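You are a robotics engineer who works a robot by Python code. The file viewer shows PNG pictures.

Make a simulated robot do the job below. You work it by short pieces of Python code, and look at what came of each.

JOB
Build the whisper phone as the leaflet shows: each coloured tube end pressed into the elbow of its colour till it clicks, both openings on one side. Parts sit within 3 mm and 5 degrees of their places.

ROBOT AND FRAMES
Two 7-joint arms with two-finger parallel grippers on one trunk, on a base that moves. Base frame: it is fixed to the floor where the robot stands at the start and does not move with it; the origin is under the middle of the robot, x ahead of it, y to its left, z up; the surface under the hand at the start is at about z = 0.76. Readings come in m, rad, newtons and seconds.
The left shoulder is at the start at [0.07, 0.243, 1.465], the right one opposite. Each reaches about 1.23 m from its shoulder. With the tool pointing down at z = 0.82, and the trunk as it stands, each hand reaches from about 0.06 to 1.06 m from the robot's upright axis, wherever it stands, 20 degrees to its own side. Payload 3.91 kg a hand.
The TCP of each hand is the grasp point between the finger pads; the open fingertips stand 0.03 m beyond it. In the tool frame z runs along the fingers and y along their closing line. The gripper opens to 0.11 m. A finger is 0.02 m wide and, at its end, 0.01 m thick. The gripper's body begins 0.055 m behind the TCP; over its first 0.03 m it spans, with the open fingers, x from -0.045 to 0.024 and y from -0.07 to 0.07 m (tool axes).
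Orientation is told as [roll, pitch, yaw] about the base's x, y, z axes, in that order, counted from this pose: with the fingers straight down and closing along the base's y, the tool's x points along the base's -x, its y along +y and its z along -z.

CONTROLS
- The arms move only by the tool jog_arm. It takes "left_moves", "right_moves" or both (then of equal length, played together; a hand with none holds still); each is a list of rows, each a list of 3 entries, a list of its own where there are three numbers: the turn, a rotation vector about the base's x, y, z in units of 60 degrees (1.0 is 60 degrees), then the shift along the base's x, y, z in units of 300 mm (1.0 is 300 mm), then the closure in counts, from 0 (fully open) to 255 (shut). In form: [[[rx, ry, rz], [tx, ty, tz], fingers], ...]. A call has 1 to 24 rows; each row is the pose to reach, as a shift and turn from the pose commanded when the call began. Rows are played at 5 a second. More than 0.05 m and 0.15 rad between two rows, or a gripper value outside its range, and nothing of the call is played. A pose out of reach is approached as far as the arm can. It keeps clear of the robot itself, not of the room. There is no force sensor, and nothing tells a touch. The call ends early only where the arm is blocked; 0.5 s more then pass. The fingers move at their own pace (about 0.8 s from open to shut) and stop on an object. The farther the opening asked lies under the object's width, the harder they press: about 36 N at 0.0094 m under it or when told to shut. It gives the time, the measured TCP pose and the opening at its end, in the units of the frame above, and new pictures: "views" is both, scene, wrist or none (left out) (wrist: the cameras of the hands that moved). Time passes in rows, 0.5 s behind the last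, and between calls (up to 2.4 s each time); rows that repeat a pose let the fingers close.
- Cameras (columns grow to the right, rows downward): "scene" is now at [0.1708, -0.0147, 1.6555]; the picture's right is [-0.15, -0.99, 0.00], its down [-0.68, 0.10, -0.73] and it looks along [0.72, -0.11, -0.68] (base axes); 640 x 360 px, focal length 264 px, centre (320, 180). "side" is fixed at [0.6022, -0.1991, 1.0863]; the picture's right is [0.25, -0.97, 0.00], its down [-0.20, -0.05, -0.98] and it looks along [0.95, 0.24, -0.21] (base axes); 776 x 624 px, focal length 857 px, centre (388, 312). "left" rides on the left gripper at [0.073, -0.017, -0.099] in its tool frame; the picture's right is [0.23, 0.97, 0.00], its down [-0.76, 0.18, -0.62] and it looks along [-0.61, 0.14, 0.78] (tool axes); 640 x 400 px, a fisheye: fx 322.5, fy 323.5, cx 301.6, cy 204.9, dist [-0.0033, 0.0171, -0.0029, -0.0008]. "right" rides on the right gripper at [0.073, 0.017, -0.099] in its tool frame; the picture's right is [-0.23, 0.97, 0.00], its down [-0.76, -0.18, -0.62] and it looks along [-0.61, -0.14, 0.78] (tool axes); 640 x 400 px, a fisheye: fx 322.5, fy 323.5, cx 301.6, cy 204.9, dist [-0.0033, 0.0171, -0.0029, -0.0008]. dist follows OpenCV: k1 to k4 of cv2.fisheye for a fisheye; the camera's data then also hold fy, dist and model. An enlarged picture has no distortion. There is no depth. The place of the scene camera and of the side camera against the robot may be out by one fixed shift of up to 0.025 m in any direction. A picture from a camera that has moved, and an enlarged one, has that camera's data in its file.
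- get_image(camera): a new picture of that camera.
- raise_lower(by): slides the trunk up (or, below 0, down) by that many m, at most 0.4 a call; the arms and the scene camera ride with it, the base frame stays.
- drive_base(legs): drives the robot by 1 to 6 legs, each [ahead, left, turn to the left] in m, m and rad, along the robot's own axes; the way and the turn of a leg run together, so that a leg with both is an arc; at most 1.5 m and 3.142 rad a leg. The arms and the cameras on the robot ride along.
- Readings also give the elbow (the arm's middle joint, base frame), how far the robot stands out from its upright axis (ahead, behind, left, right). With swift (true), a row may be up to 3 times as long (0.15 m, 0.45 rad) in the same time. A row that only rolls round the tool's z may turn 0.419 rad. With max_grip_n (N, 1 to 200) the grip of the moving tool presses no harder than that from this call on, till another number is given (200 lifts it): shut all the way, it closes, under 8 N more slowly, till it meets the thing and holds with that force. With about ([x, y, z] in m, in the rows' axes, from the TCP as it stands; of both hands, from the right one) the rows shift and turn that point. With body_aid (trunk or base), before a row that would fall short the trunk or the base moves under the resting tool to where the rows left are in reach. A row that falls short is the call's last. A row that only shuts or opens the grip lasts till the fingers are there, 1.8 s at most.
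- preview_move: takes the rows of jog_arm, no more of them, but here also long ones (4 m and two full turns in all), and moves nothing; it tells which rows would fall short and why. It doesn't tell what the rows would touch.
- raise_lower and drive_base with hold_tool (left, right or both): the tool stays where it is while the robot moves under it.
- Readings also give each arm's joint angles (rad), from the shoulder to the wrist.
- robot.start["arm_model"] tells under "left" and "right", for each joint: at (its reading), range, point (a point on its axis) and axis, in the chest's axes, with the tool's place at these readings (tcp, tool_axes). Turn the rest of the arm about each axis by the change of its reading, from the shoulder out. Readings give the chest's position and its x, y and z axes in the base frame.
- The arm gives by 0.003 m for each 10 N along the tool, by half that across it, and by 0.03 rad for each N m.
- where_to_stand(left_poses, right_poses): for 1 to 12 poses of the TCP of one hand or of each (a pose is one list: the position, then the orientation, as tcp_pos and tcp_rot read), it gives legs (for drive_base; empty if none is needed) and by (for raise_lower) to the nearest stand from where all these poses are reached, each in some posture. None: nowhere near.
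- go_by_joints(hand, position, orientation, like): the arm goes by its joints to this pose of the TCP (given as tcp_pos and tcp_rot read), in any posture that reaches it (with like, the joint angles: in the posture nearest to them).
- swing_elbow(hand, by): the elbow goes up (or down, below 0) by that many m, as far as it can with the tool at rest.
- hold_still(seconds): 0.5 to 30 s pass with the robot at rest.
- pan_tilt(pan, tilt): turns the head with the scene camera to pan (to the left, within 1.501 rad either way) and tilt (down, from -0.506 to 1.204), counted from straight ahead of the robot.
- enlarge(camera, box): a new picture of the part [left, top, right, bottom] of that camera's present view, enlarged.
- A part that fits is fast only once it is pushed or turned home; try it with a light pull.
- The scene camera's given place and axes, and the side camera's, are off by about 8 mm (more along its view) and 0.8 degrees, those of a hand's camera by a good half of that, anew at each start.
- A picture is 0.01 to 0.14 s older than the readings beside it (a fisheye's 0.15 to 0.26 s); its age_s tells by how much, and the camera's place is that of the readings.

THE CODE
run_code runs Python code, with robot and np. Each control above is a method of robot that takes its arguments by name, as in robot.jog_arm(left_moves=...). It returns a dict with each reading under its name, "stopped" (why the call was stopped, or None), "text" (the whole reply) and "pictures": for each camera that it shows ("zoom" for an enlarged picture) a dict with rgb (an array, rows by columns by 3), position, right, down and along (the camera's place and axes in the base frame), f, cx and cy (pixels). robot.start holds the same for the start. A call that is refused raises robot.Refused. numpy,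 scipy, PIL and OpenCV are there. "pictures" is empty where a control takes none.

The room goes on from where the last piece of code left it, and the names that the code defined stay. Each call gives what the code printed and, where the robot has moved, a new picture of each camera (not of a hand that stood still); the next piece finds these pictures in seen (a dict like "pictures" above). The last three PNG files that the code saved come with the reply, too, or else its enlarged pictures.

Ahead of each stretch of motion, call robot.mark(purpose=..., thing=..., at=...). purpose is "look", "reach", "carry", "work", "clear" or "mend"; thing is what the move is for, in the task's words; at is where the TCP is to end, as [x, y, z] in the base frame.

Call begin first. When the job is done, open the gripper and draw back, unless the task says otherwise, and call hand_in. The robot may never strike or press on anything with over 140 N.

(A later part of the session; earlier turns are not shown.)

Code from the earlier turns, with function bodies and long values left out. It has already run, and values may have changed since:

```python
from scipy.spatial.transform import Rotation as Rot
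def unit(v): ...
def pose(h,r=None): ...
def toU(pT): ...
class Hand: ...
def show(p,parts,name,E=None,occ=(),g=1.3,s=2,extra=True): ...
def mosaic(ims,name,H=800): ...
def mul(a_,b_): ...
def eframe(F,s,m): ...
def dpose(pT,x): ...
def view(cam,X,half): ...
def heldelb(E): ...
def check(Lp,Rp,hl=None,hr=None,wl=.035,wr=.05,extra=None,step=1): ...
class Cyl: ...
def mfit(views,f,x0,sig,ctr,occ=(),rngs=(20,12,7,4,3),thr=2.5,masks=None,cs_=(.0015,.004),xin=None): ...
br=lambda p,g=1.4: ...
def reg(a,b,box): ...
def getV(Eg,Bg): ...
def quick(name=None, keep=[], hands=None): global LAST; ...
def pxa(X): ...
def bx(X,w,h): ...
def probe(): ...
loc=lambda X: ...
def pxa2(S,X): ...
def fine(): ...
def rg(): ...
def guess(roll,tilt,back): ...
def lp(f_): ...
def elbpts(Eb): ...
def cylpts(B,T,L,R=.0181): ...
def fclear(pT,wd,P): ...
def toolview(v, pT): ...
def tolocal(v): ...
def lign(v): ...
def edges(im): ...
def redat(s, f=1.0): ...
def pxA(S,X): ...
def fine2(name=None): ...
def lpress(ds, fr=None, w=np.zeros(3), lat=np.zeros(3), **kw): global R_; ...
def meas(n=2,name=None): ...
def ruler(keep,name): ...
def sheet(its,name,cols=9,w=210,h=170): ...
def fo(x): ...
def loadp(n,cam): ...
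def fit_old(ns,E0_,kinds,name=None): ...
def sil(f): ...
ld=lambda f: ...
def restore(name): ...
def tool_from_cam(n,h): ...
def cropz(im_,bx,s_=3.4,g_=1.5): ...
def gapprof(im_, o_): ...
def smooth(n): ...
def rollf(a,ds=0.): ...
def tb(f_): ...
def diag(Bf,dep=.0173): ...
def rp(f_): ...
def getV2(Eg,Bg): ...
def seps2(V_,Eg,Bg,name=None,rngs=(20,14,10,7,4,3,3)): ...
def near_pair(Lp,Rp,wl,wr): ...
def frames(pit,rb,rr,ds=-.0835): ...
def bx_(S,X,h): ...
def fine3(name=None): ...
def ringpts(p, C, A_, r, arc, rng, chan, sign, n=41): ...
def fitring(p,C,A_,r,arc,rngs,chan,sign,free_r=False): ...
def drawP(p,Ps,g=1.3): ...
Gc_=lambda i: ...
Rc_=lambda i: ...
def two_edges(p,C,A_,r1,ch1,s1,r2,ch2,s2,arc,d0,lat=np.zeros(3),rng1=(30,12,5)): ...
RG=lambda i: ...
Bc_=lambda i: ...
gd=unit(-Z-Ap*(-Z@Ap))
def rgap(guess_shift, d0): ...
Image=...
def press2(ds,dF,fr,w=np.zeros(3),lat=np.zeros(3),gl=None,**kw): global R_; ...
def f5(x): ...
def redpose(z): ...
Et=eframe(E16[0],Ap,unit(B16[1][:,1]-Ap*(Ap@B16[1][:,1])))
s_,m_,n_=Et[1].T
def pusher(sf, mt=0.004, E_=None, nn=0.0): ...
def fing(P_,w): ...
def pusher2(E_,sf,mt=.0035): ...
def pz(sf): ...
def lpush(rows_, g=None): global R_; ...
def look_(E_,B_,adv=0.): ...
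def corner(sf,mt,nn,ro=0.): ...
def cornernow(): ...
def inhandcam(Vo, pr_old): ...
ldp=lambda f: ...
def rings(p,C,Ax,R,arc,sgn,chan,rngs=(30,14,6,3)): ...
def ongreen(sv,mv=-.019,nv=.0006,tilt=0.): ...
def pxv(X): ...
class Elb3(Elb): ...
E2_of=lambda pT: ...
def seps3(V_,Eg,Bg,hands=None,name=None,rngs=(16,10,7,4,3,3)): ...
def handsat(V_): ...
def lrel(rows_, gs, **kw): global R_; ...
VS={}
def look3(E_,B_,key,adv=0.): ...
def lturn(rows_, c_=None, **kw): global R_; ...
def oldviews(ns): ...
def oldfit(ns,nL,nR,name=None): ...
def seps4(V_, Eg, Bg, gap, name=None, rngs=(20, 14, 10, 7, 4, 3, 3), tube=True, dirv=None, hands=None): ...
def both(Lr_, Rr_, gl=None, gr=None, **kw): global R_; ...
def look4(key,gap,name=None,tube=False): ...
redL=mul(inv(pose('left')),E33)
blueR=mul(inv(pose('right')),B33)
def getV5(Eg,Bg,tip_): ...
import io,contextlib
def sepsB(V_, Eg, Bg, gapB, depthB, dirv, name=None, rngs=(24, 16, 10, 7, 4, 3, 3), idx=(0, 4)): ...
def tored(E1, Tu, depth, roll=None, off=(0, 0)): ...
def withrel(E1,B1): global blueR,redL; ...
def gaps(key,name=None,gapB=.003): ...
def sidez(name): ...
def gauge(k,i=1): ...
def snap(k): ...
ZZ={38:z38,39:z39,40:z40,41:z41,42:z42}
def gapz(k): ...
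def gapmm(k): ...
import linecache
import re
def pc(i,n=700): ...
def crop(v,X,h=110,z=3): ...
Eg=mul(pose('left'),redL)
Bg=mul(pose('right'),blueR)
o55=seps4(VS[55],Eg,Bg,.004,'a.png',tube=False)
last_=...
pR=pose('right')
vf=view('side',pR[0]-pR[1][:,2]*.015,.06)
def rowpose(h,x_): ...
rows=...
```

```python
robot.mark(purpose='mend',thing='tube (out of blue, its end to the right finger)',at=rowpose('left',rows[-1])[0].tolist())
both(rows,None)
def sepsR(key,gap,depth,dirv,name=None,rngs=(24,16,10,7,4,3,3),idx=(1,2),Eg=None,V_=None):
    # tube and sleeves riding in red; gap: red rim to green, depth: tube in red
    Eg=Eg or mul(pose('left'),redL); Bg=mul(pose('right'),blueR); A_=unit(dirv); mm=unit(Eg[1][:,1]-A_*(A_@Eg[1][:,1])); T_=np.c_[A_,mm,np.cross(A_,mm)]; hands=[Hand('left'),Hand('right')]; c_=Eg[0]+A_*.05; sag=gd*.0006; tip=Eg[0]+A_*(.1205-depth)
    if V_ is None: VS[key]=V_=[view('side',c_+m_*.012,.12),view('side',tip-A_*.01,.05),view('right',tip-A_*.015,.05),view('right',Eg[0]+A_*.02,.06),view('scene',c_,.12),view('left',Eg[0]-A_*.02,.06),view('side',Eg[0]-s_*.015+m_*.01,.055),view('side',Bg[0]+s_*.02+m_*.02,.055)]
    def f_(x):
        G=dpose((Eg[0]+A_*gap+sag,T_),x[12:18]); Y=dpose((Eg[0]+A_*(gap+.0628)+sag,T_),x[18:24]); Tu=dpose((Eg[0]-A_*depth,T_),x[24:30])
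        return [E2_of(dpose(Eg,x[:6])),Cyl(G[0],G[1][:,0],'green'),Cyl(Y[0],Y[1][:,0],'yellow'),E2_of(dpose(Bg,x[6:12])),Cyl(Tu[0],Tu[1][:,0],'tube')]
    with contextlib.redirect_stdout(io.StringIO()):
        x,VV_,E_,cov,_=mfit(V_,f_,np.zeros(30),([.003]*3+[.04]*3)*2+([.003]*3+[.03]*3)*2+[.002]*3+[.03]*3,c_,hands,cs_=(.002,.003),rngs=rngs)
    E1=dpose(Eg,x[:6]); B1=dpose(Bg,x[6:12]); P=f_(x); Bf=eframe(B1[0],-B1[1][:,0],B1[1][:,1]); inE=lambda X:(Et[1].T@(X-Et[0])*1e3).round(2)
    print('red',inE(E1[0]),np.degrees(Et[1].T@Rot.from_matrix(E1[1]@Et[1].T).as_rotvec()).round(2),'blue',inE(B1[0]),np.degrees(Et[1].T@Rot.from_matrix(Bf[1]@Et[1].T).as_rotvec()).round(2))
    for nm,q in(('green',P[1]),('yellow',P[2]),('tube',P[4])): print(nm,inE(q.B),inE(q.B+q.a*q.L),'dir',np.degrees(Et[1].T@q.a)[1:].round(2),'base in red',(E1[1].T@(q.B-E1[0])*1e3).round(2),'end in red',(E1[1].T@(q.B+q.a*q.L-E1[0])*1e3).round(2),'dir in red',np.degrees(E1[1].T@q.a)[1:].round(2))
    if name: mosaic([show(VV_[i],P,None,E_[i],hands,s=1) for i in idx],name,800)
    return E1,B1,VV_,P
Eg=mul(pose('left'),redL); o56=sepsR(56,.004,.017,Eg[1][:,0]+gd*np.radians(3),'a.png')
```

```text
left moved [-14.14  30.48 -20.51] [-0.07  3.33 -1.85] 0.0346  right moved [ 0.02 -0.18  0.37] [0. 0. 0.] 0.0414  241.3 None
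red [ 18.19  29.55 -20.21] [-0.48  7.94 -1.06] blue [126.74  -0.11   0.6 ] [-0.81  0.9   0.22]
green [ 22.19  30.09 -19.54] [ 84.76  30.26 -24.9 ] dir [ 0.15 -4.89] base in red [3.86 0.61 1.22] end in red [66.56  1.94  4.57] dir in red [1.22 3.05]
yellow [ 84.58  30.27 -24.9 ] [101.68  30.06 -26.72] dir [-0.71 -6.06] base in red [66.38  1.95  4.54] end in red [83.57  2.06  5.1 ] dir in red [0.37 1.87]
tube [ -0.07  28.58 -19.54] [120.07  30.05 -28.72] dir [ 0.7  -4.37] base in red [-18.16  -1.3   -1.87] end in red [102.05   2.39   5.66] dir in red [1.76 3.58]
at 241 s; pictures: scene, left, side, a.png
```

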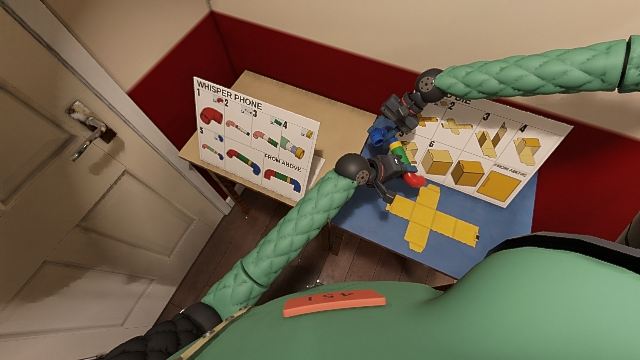

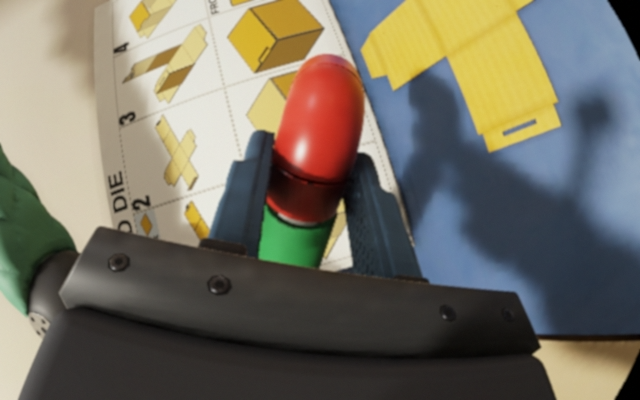

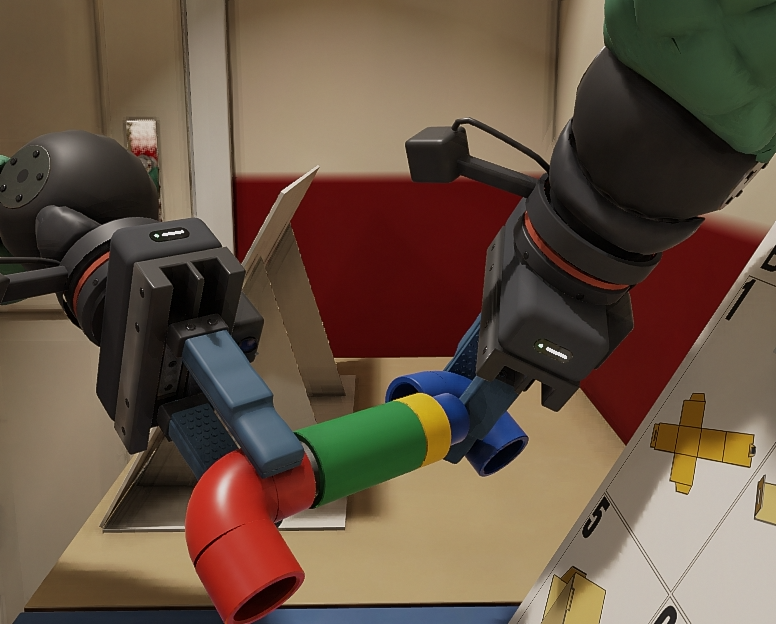

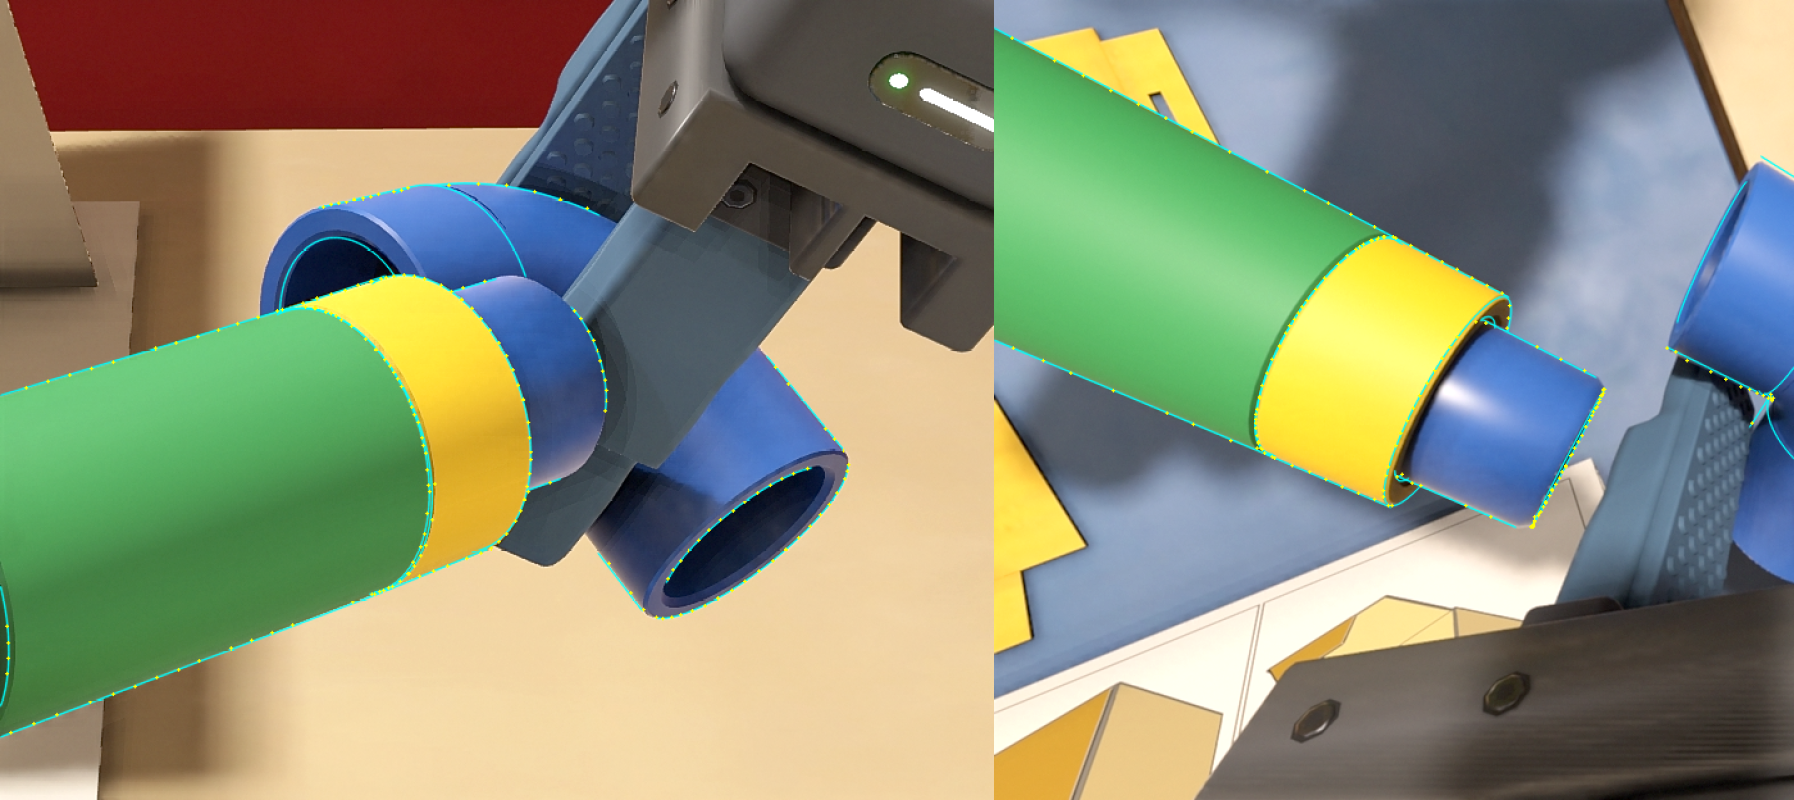

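```python
withrel(o56[0],o56[1]); aT=Et[1].T@o56[3][1].a
boxes={'mouth':(560,330,720,480),'body':(545,30,700,170),'top':(400,125,470,160)}
gauge(56,7)
rows=[np.r_[aT*d_,0,0,0] for d_ in(2,4.8,7,8.5,9.5,10.2,10.2,10.2)]
robot.mark(purpose='work',thing='red tube end pressed into the red elbow till it clicks',at=rowpose('left',rows[-1])[0].tolist())
both(rows,None)
def closeR(name,o):
    E_=o[0]; tip=o[3][4].B+o[3][4].a*.1205
    a_=view('side',E_[0]+s_*.002,.024); c_=view('right',E_[0]+s_*.002,.024); b_=view('right',tip,.026)
    mosaic([br(a_,1.2),br(c_,1.2),br(b_,1.2)],name,560); return a_,b_,c_
o57=sepsR(57,.0022,.0187,o56[3][1].a); gauge(57,7); ZZ[57]=closeR('b.png',o57)
```

```text
gauge {'mouth': (-0.04, -0.01), 'body': (0.09, 0.17), 'top': (-0.6, 0.22)}
left moved [ 8.66 -0.15 -0.02] [ 0.05 -0.38  0.35] 0.0346  right moved [ 0.61  1.44 -0.21] [-0.04  0.01 -0.19] 0.0414  243.0 None
red [ 26.68  30.17 -20.57] [-0.38  8.35 -0.32] blue [128.09   0.09   0.24] [-0.91  0.75  0.03]
green [ 28.82  30.79 -19.62] [ 91.28  31.05 -26.12] dir [ 0.24 -5.93] base in red [1.97 0.62 1.25] end in red [64.72  1.25  3.89] dir in red [0.57 2.41]
yellow [ 91.08  31.02 -26.13] [108.14  30.92 -28.28] dir [-0.36 -7.18] base in red [64.52  1.22  3.86] end in red [81.72  1.21  4.2 ] dir in red [-0.03  1.14]
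tube [  6.5   29.57 -19.01] [126.43  30.93 -30.59] dir [ 0.64 -5.51] base in red [-20.19  -0.71  -1.39] end in red [100.14   1.33   4.57] dir in red [0.97 2.84]
gauge {'mouth': (6.42, -5.88), 'body': (9.04, -6.83), 'top': (6.63, -5.19)}
at 243 s; pictures: scene, left, side, b.png
```

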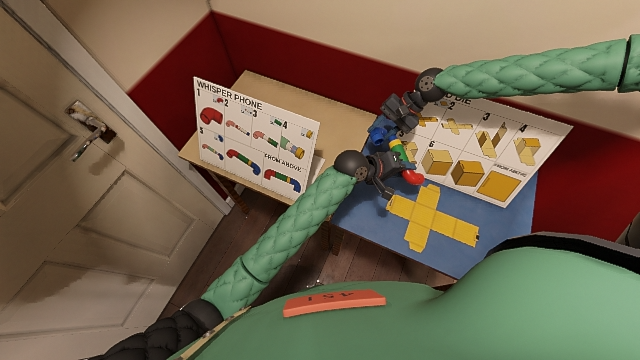

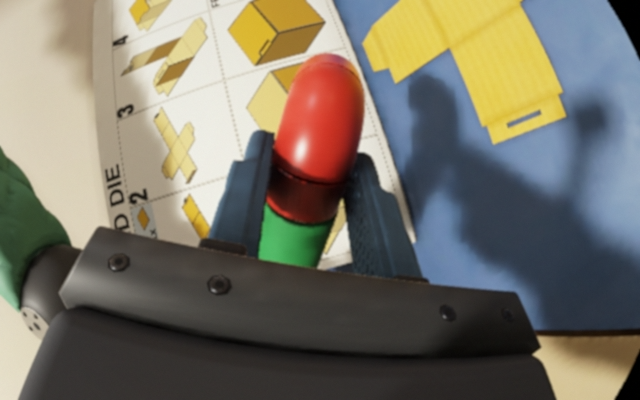

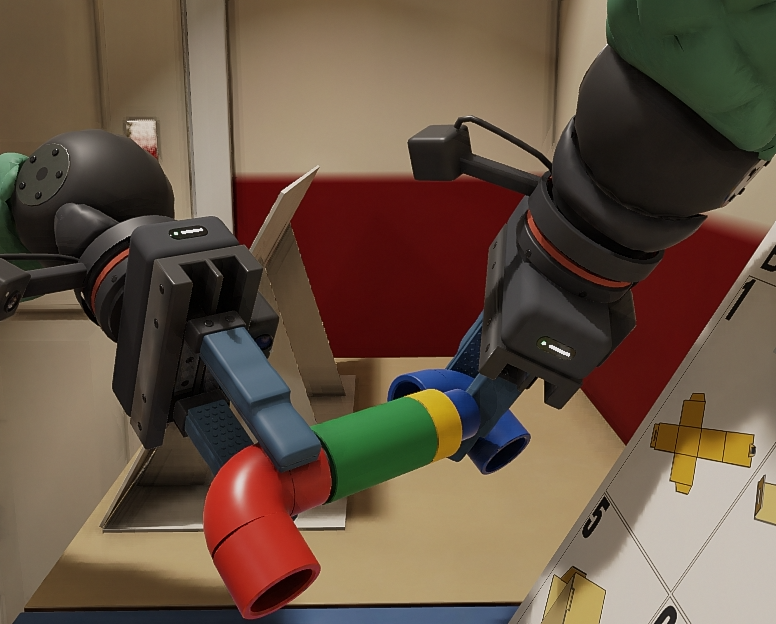

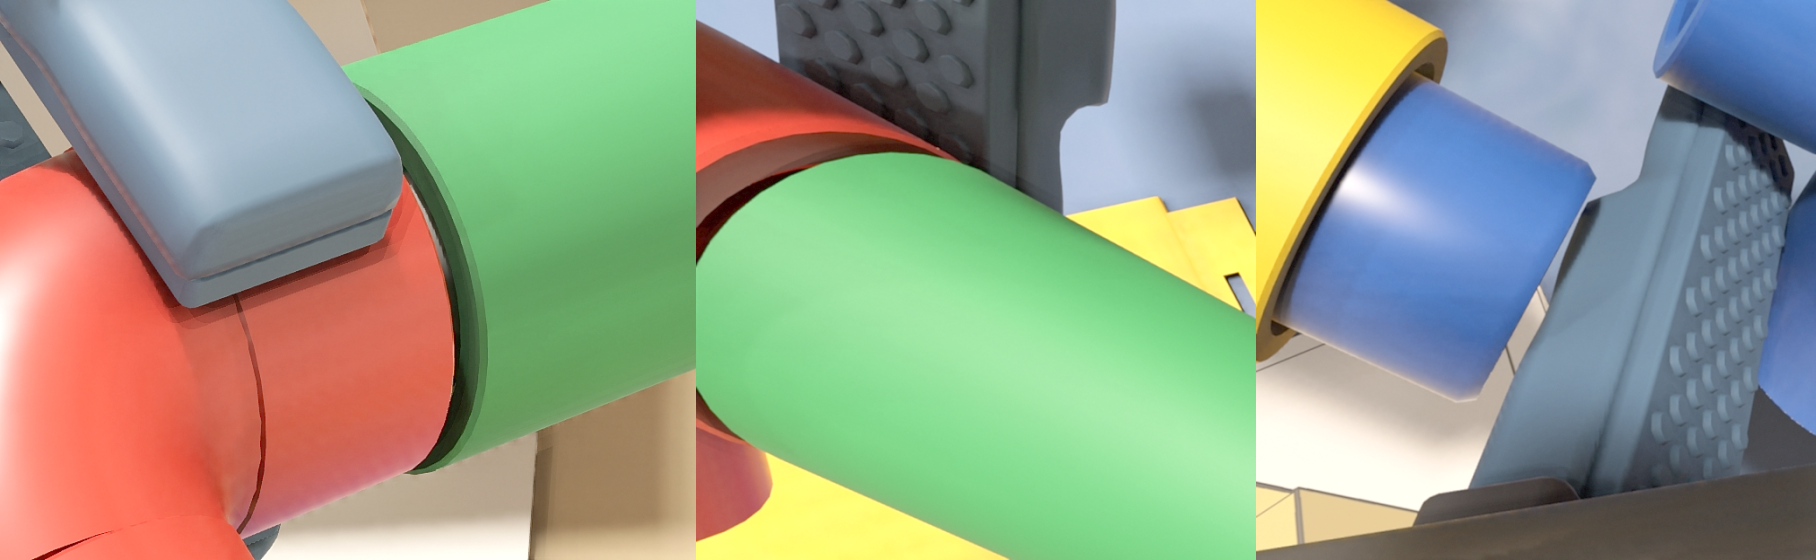

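```python
aT=Et[1].T@o57[3][1].a; al=np.array([0,0,0,0,-1.6,1.2])
rows=[np.r_[aT*d_,0,0,0]+al*k_ for d_,k_ in((0,.4),(0,.8),(.3,1),(1.2,1),(2.2,1),(3.2,1),(4,1),(4.6,1),(4.6,1),(4.6,1))]
both(rows,None)
o58=sepsR(58,.0008,.02,o57[3][1].a); gauge(58,7); ZZ[58]=closeR('b.png',o58)
```

```text
left moved [2.3  0.59 0.42] [ 0.01 -0.84  0.9 ] 0.0346  right moved [ 2.12 -1.82 -0.78] [ 0.04  0.1  -0.31] 0.0414  245.1 None
red [ 29.06  29.43 -20.74] [-0.3   7.63  0.81] blue [129.48   0.03   0.24] [-0.9   0.79 -0.31]
green [ 30.88  29.91 -20.19] [ 93.35  30.71 -26.61] dir [ 0.73 -5.85] base in red [1.74 0.45 0.78] end in red [64.51  0.37  2.72] dir in red [-0.07  1.77]
yellow [ 93.14  30.7  -26.63] [110.2   30.76 -28.76] dir [ 0.19 -7.08] base in red [64.3   0.37  2.67] end in red [81.5   0.19  2.83] dir in red [-0.61  0.53]
tube [  8.89  29.81 -17.81] [128.66  30.8  -31.04] dir [ 0.47 -6.29] base in red [-20.37   0.66   0.22] end in red [100.1   -0.03   3.02] dir in red [-0.33  1.33]
gauge {'mouth': (14.38, -8.62), 'body': (18.3, -5.68), 'top': (13.07, -6.23)}
at 245 s; pictures: scene, side, b.png
```

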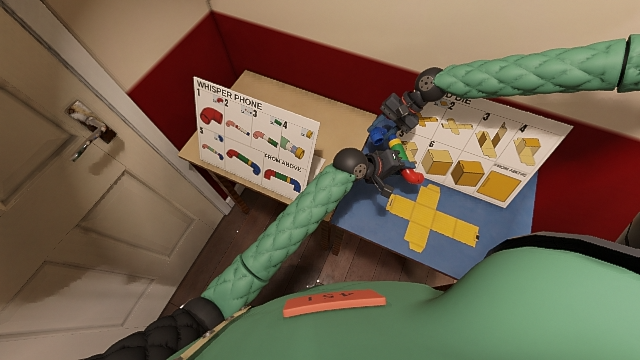

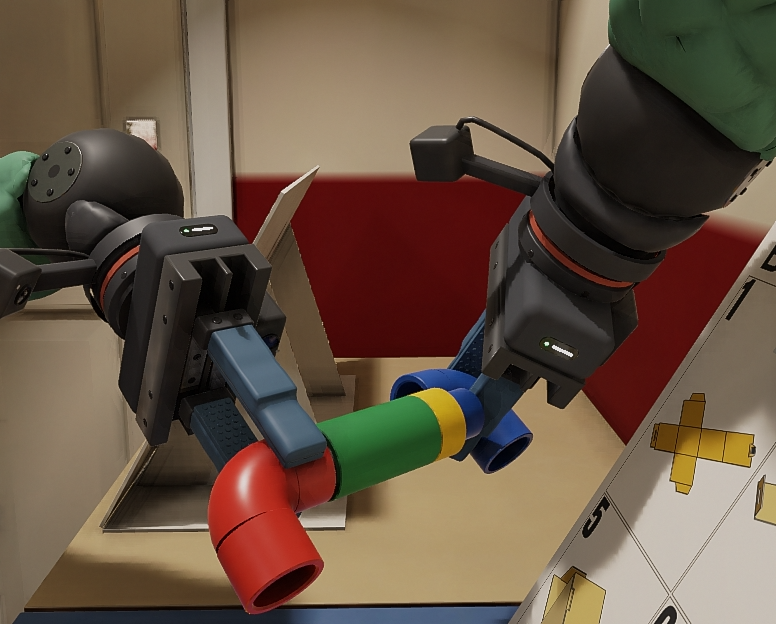

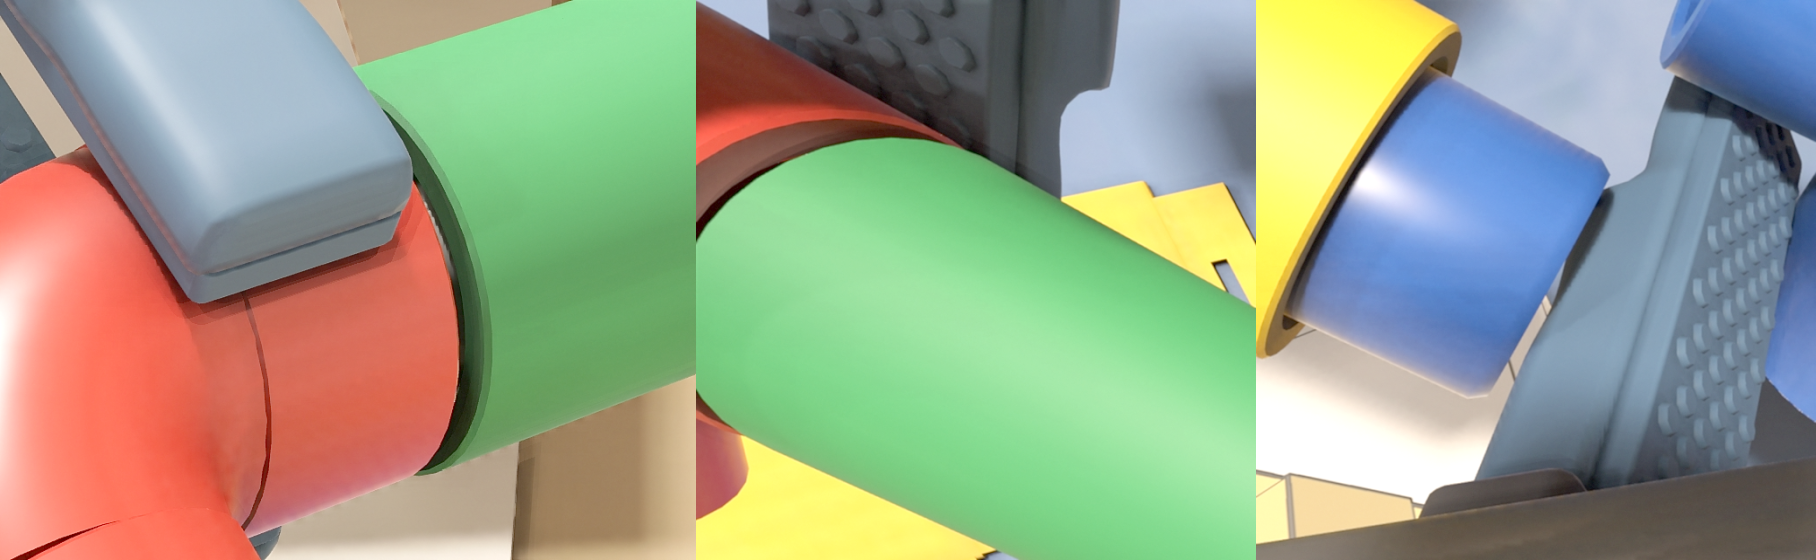

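```python
rows=[np.r_[-aT*d_,0,0,0] for d_ in(2,4.5,7,10,12.5,13.5,13.5,13.5)]
robot.mark(purpose='clear',thing='tube end (off the right finger)',at=rowpose('left',rows[-1])[0].tolist())
both(rows,None)
o59=sepsR(59,.0018,.0203,o58[3][1].a); gauge(59,7); ZZ[59]=closeR('b.png',o59)
```

```text
left moved [-10.91  -0.26  -0.29] [-0.14 -0.11 -0.33] 0.0346  right moved [-2.49  0.59  2.07] [-0.03 -0.08  0.47] 0.0414  246.8 None
red [ 18.32  29.67 -19.19] [-0.4   6.6   0.51] blue [126.45   0.18   1.11] [-0.75  1.17  0.31]
green [ 20.53  29.98 -18.82] [ 82.98  30.56 -25.44] dir [ 0.53 -6.04] base in red [2.16 0.28 0.62] end in red [64.95  0.32  1.22] dir in red [0.04 0.55]
yellow [ 82.78  30.56 -25.44] [ 99.85  30.46 -27.62] dir [-0.32 -7.24] base in red [64.76  0.33  1.2 ] end in red [81.96  0.08  1.  ] dir in red [-0.8  -0.66]
tube [ -1.8   28.68 -18.56] [118.15  30.59 -29.9 ] dir [ 0.91 -5.39] base in red [-20.07  -0.82  -1.69] end in red [100.4    0.05   0.84] dir in red [0.41 1.2 ]
gauge {'mouth': (0.25, 0.31), 'body': (-0.03, 0.53), 'top': (-0.05, 0.87)}
at 247 s; pictures: scene, left, side, b.png
```

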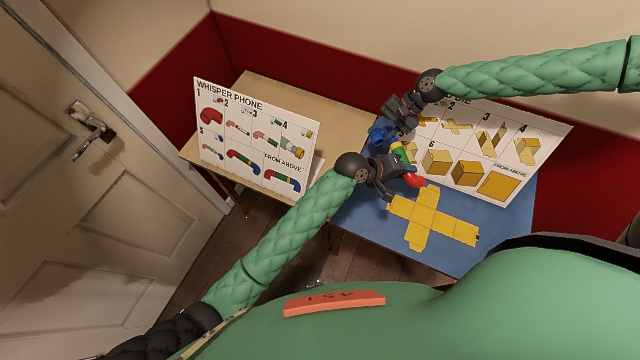

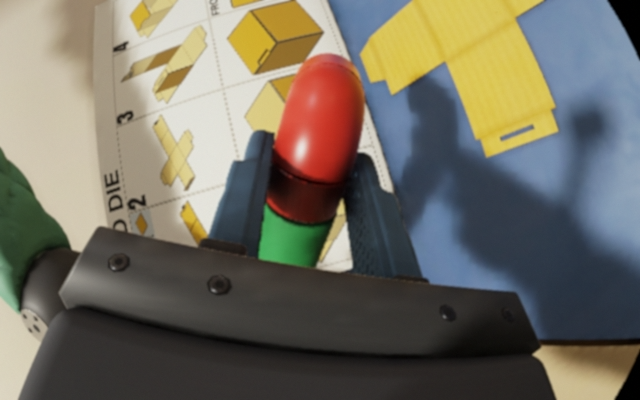

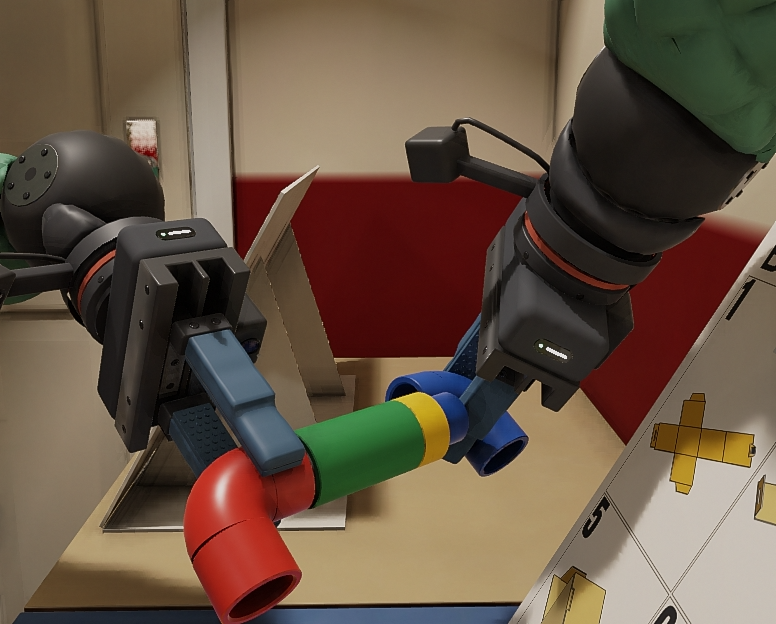

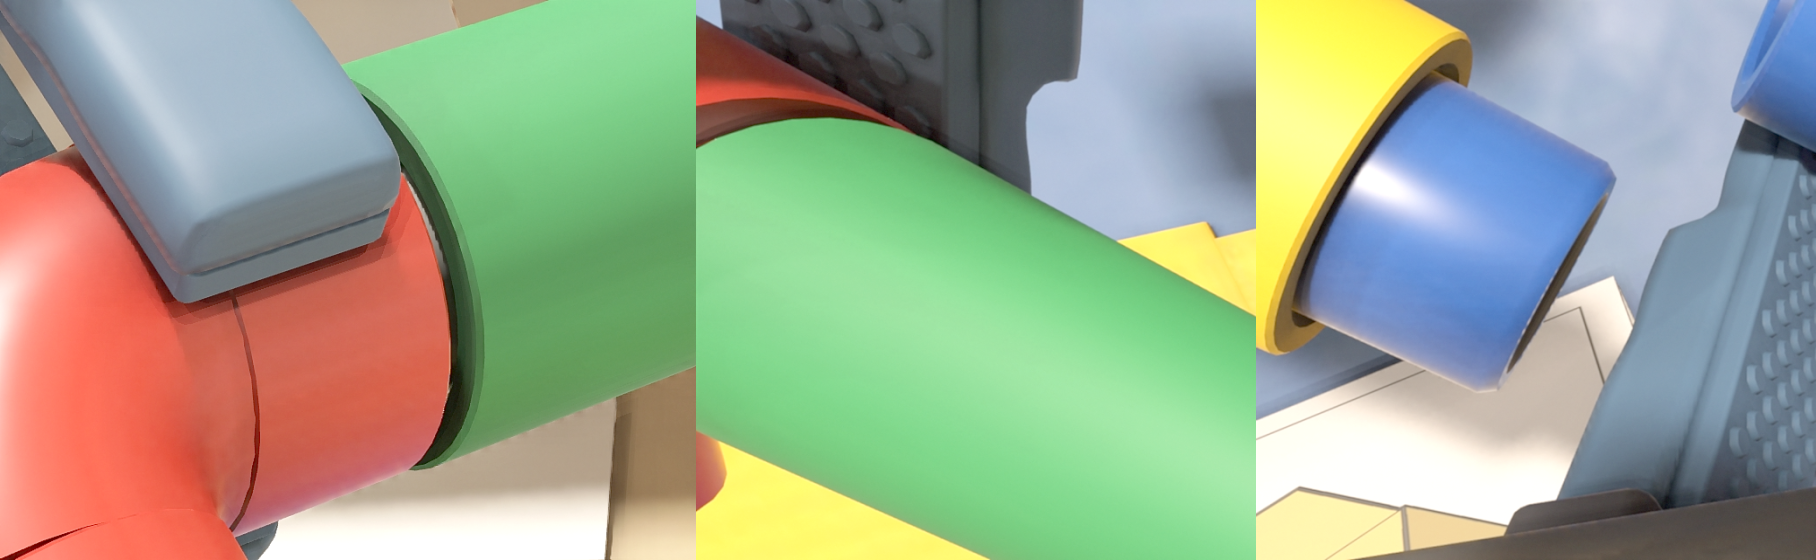

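```python
withrel(o59[0],o59[1])
def toblue(o,s_end,roll,tgt=(.15,1.55),dirt=(.04,.08)):
    E1=o[0]; G=o[3][1]; Tu=o[3][4]; d=np.degrees(Et[1].T@G.a); w=np.array([roll,d[2]-dirt[1],dirt[0]-d[1]]); Rw=Rot.from_rotvec(Et[1]@np.radians(w)).as_matrix(); c0=E1[0]-E1[1][:,0]*.009
    ge=Et[1].T@(c0+Rw@(G.B+G.a*G.L-c0)-Et[0])*1e3; te=Et[1].T@(c0+Rw@(Tu.B+Tu.a*Tu.L-c0)-Et[0])*1e3
    return np.r_[s_end-te[0],tgt[0]-ge[1],tgt[1]-ge[2],w]
x=toblue(o59,122.3,-.3); print(x.round(2))
rows=[np.r_[x[0]*a_,x[1:]*k_] for a_,k_ in((0,.1),(0,.32),(0,.58),(.15,.82),(.5,.96),(.85,1),(1,1),(1,1),(1,1))]
robot.mark(purpose='carry',thing='blue tube end to the blue elbow',at=rowpose('left',rows[-1])[0].tolist())
both(rows,None)
Eg=mul(pose('left'),redL); o60=sepsR(60,.002,.0202,s_,'a.png'); gauge(60,7); print(toblue(o60,122.3,0).round(2))
```

```text
[  3.52 -29.76  19.11  -0.3   -6.12  -0.49]
left moved [  4.1  -31.7   19.26] [-0.39 -6.13 -0.42] 0.0346  right moved [-0.05 -0.07  0.05] [-0.   -0.03 -0.05] 0.0414  248.7 None
red [21.85 -0.92  1.42] [-0.84 -0.48 -0.24] blue [127.35  -0.52   1.45] [-0.86  0.56  0.27]
green [24.3  -0.76  1.61] [87.1  -0.83  1.86] dir [-0.06  0.23] base in red [2.45 0.17 0.18] end in red [65.25  0.36 -0.1 ] dir in red [ 0.18 -0.25]
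yellow [86.85 -0.77  1.84] [104.05  -0.91   1.55] dir [-0.47 -0.95] base in red [65.    0.42 -0.12] end in red [82.19  0.36 -0.55] dir in red [-0.22 -1.44]
tube [ 2.89 -2.27  0.05] [123.37  -1.38   2.02] dir [0.42 0.94] base in red [-18.97  -1.4   -1.23] end in red [101.52  -0.04  -0.25] dir in red [0.65 0.47]
gauge {'mouth': (0.06, 0.15), 'body': (0.06, 0.35), 'top': (-0.08, 0.76)}
[-1.07  0.85 -0.12  0.    0.15  0.1 ]
at 249 s; pictures: scene, left, side, a.png
```

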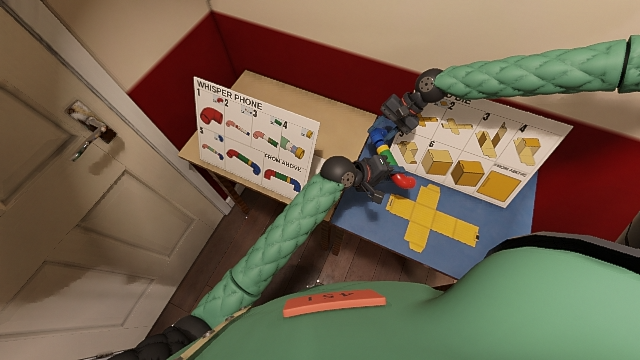

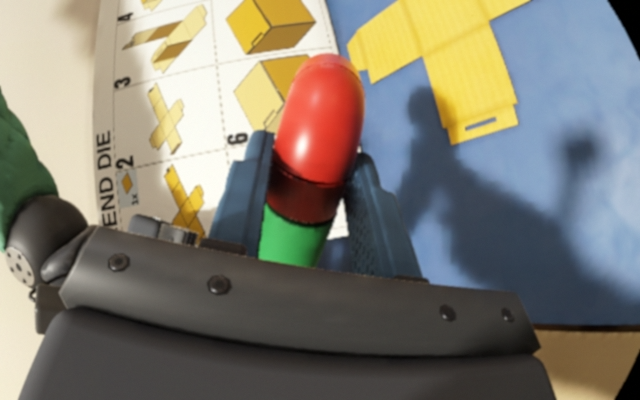

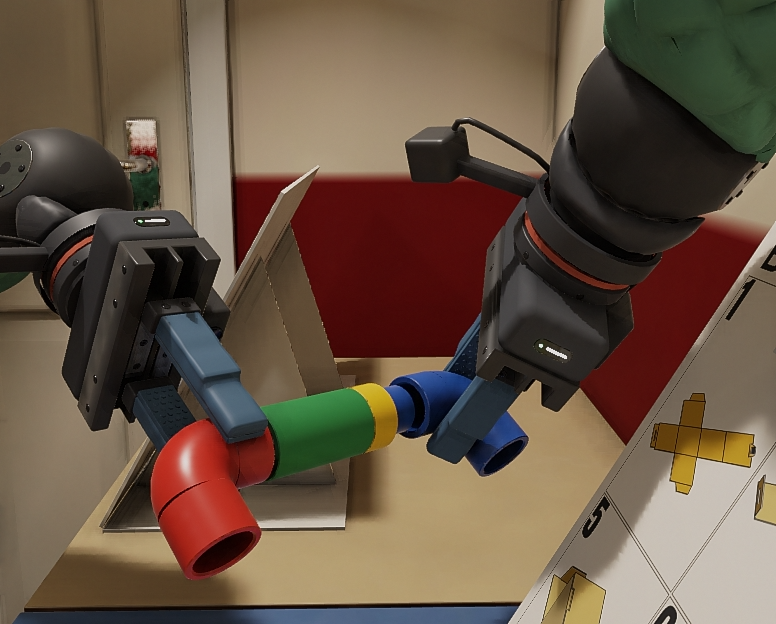

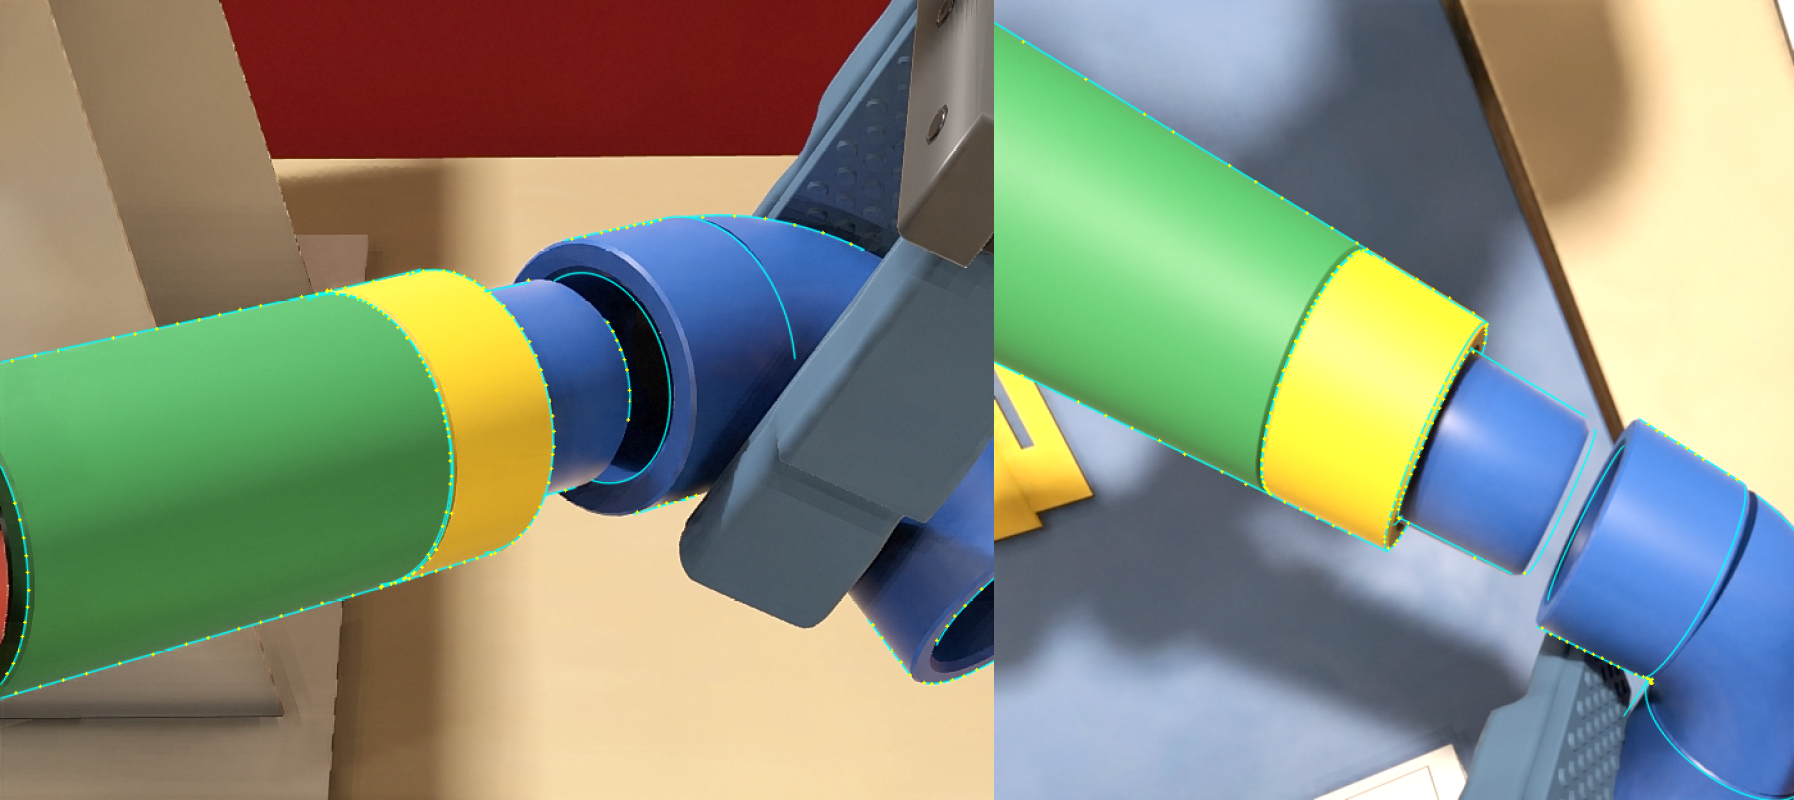

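```python
withrel(o60[0],o60[1])
def lcam():
    return robot.enlarge(camera='left',box=[240,170,370,275])['pictures']['zoom']['rgb']
LC={60:lcam()}; E_=o60[0]; ZZ[60]=(view('side',E_[0]+s_*.002,.024),None,view('right',E_[0]+s_*.002,.024))
al=np.array([0,.5,.2,0,.15,.1])
rows=[al*k_+np.r_[d_,0,0,0,0,0] for d_,k_ in((1,.8),(3,1),(6,1),(10,1),(15,1),(19,1),(21,1),(21.5,1),(21.5,1),(21.5,1))]
robot.mark(purpose='work',thing='blue tube end into the blue elbow',at=rowpose('left',rows[-1])[0].tolist())
both(rows,None)
boxes={'mouth':(560,330,720,480),'ftip':(395,300,500,440),'body':(545,30,700,170)}
snap(61); LC[61]=lcam()
o61=seps4(VS[61],mul(pose('left'),redL),mul(pose('right'),blueR),.0022,None,tube=False)
mosaic([br({'rgb':LC[k]},1.4) for k in(60,61)],'a.png',700); print(LC[60].shape)
```

```text
left moved [21.17  0.52  1.1 ] [0. 0. 0.] 0.0346  right moved [ 0.05  0.07 -0.05] [-0.   -0.04  0.07] 0.0414  250.8 None
gauge {'mouth': (0.36, 0.37), 'ftip': (-0.05, 0.53), 'body': (0.1, 0.53)}
depth mm 17.19  lateral (m,n) mm [ 0.01 -1.02]  turn deg (roll,about m,about n) [0.06 1.15 0.43]
   green: in red [2.47 0.16 0.33] dir [ 0.18 -0.36] dir in blue [-0.25  0.79] ring top to blue 1.54
   in Et: red [43.16 -0.07  1.58] [-0.82 -0.49 -0.22] blue [127.03  -0.38   1.29] [-0.76  0.66  0.21]
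(640, 640, 3)
at 251 s; pictures: scene, left, side, b.png, a.png
```

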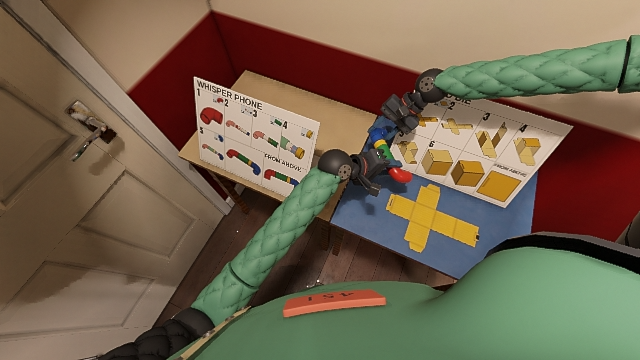

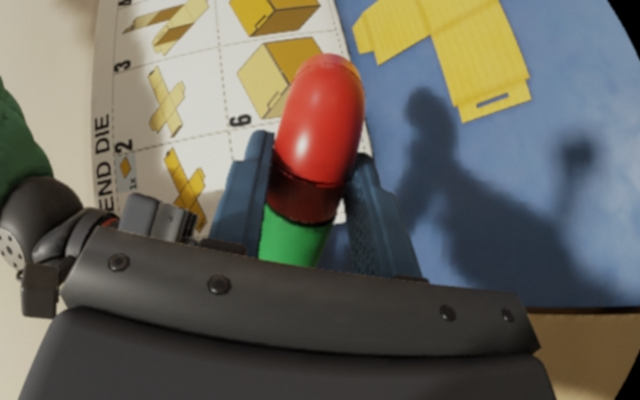

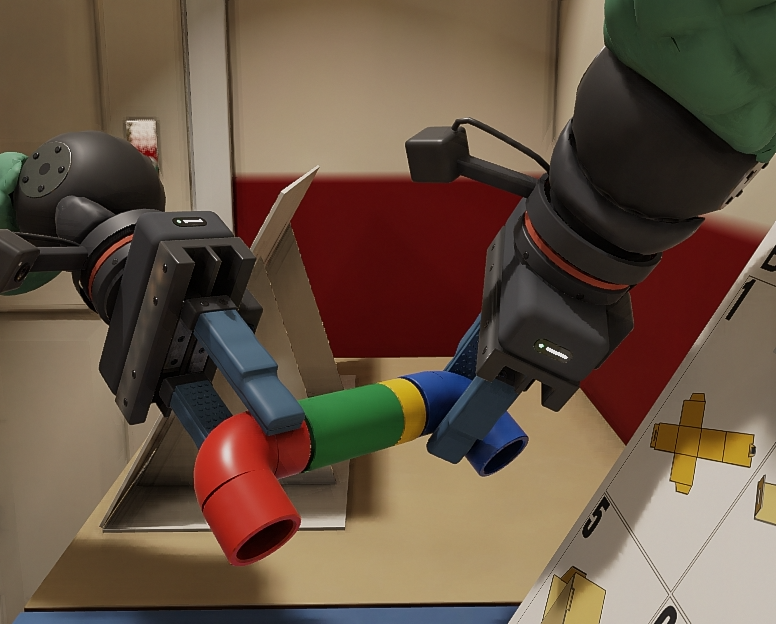

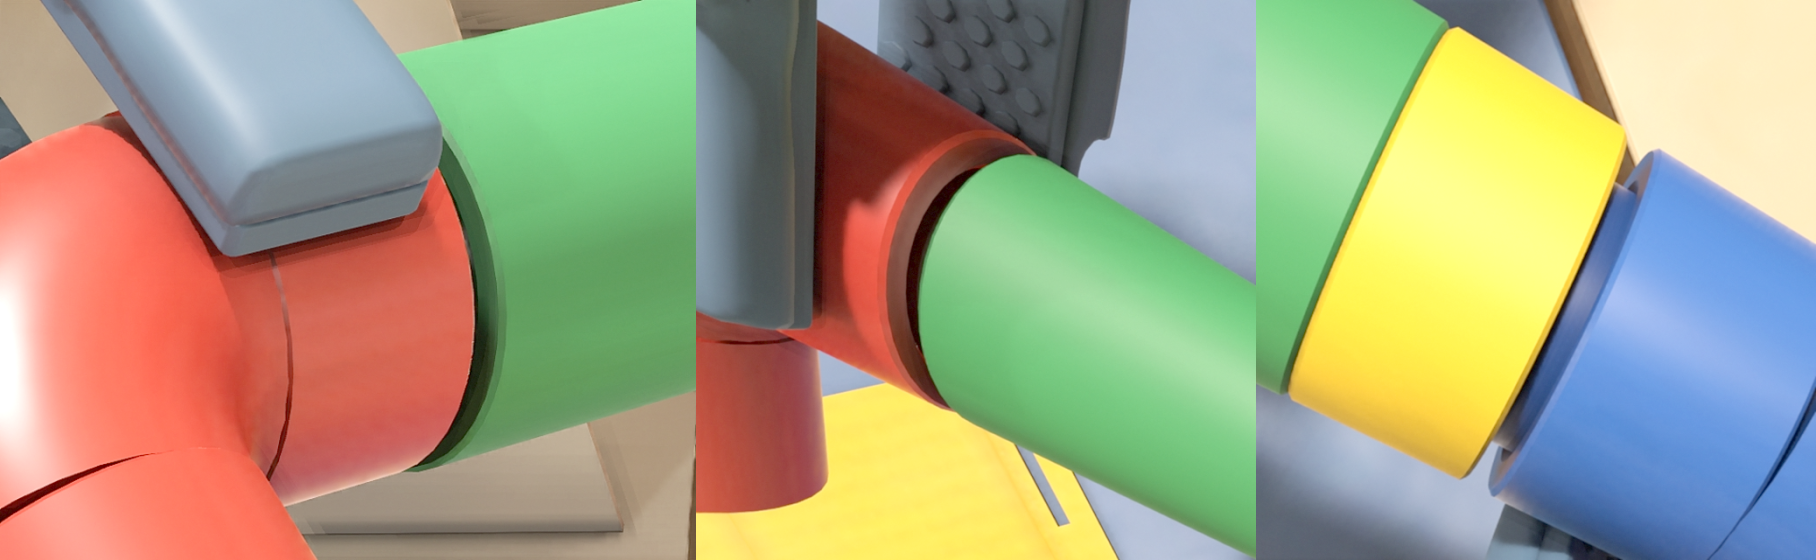

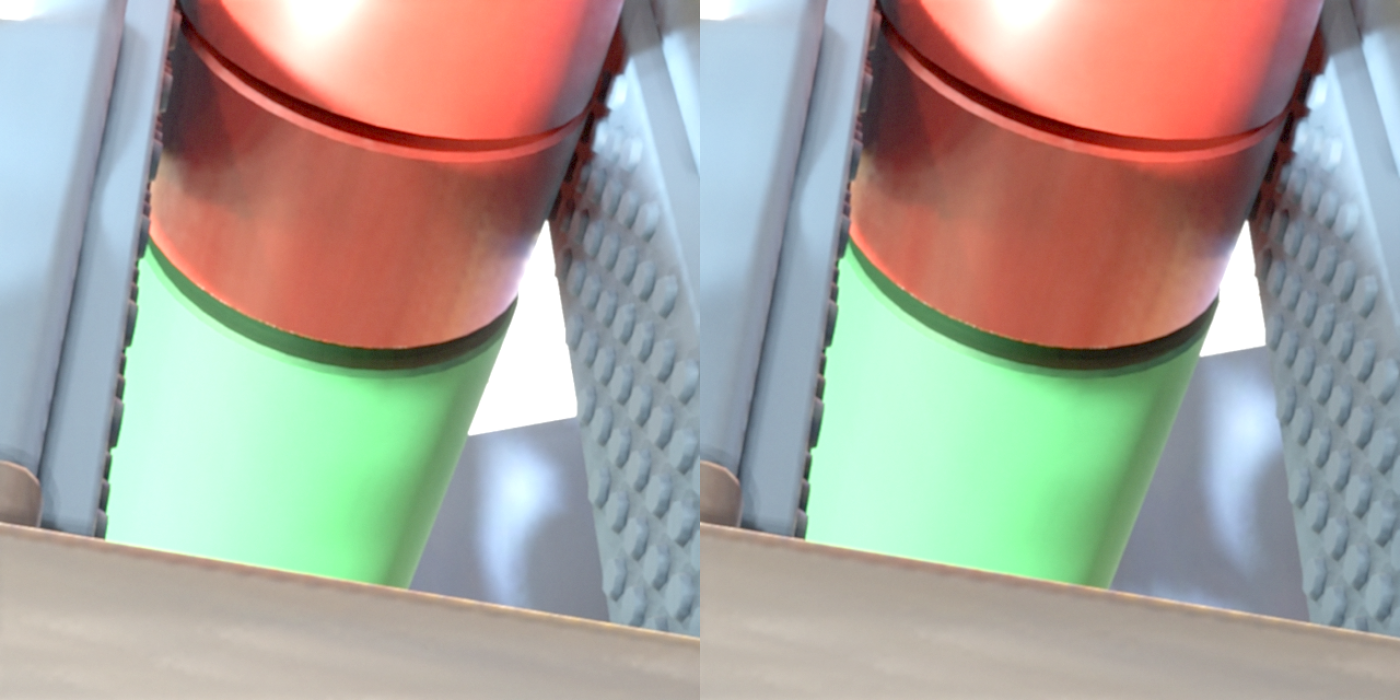

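```python
def lreg(a,b):
    return {n:tuple(float(t) for t in reg(LC[a],LC[b],bx)) for n,bx in (('groove',(250,90,480,165)),('rim',(200,275,440,325)),('green',(200,325,440,360)),('finger',(20,100,140,400)))}
print(lreg(60,61))
rows=[np.r_[d_,0,0,0,0,0] for d_ in (.5,1.2,1.9,2.5,3.1,3.7,4.3,4.8,5.2,5.2,5.2,5.2)]
robot.mark(purpose='work',thing='blue tube end pressed into the blue elbow till it clicks',at=rowpose('left',rows[-1])[0].tolist())
both(rows,None,max_grip_n=9)
snap(62); LC[62]=lcam(); print(lreg(61,62)); print(gapmm(61),gapmm(62),gapmm(52))
mosaic([br({'rgb':LC[k]},1.4) for k in(61,62)],'a.png',700)
```

```text
{'groove': (-0.48, 0.11, 0.99), 'rim': (0.53, 0.07, 0.99), 'green': (-2.09, 0.15, 1.0), 'finger': (0.07, -0.01, 1.0)}
left moved [ 3.36  1.36 -1.55] [0.13 0.14 0.18] 0.0353  right moved [ 0.66  0.64 -0.62] [0.08 0.11 0.05] 0.0414  253.3 None
gauge {'mouth': (3.85, -1.21), 'ftip': (4.15, -0.81), 'body': (3.11, 0.22)}
{'groove': (-0.7, -0.04, 1.0), 'rim': (4.29, -1.02, 0.95), 'green': (-8.05, -5.11, 0.99), 'finger': (-3.89, -0.42, 0.99)}
[(497, 36), (497, 37), (497, 36), (496, 37), (496, 27)] [(541, 15), (541, 15), (540, 15), (539, 16), (538, 15)] [(547, 19), (547, 19), (546, 20), (545, 20), (545, 19)]
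at 253 s; pictures: scene, left, side, b.png, a.png
```

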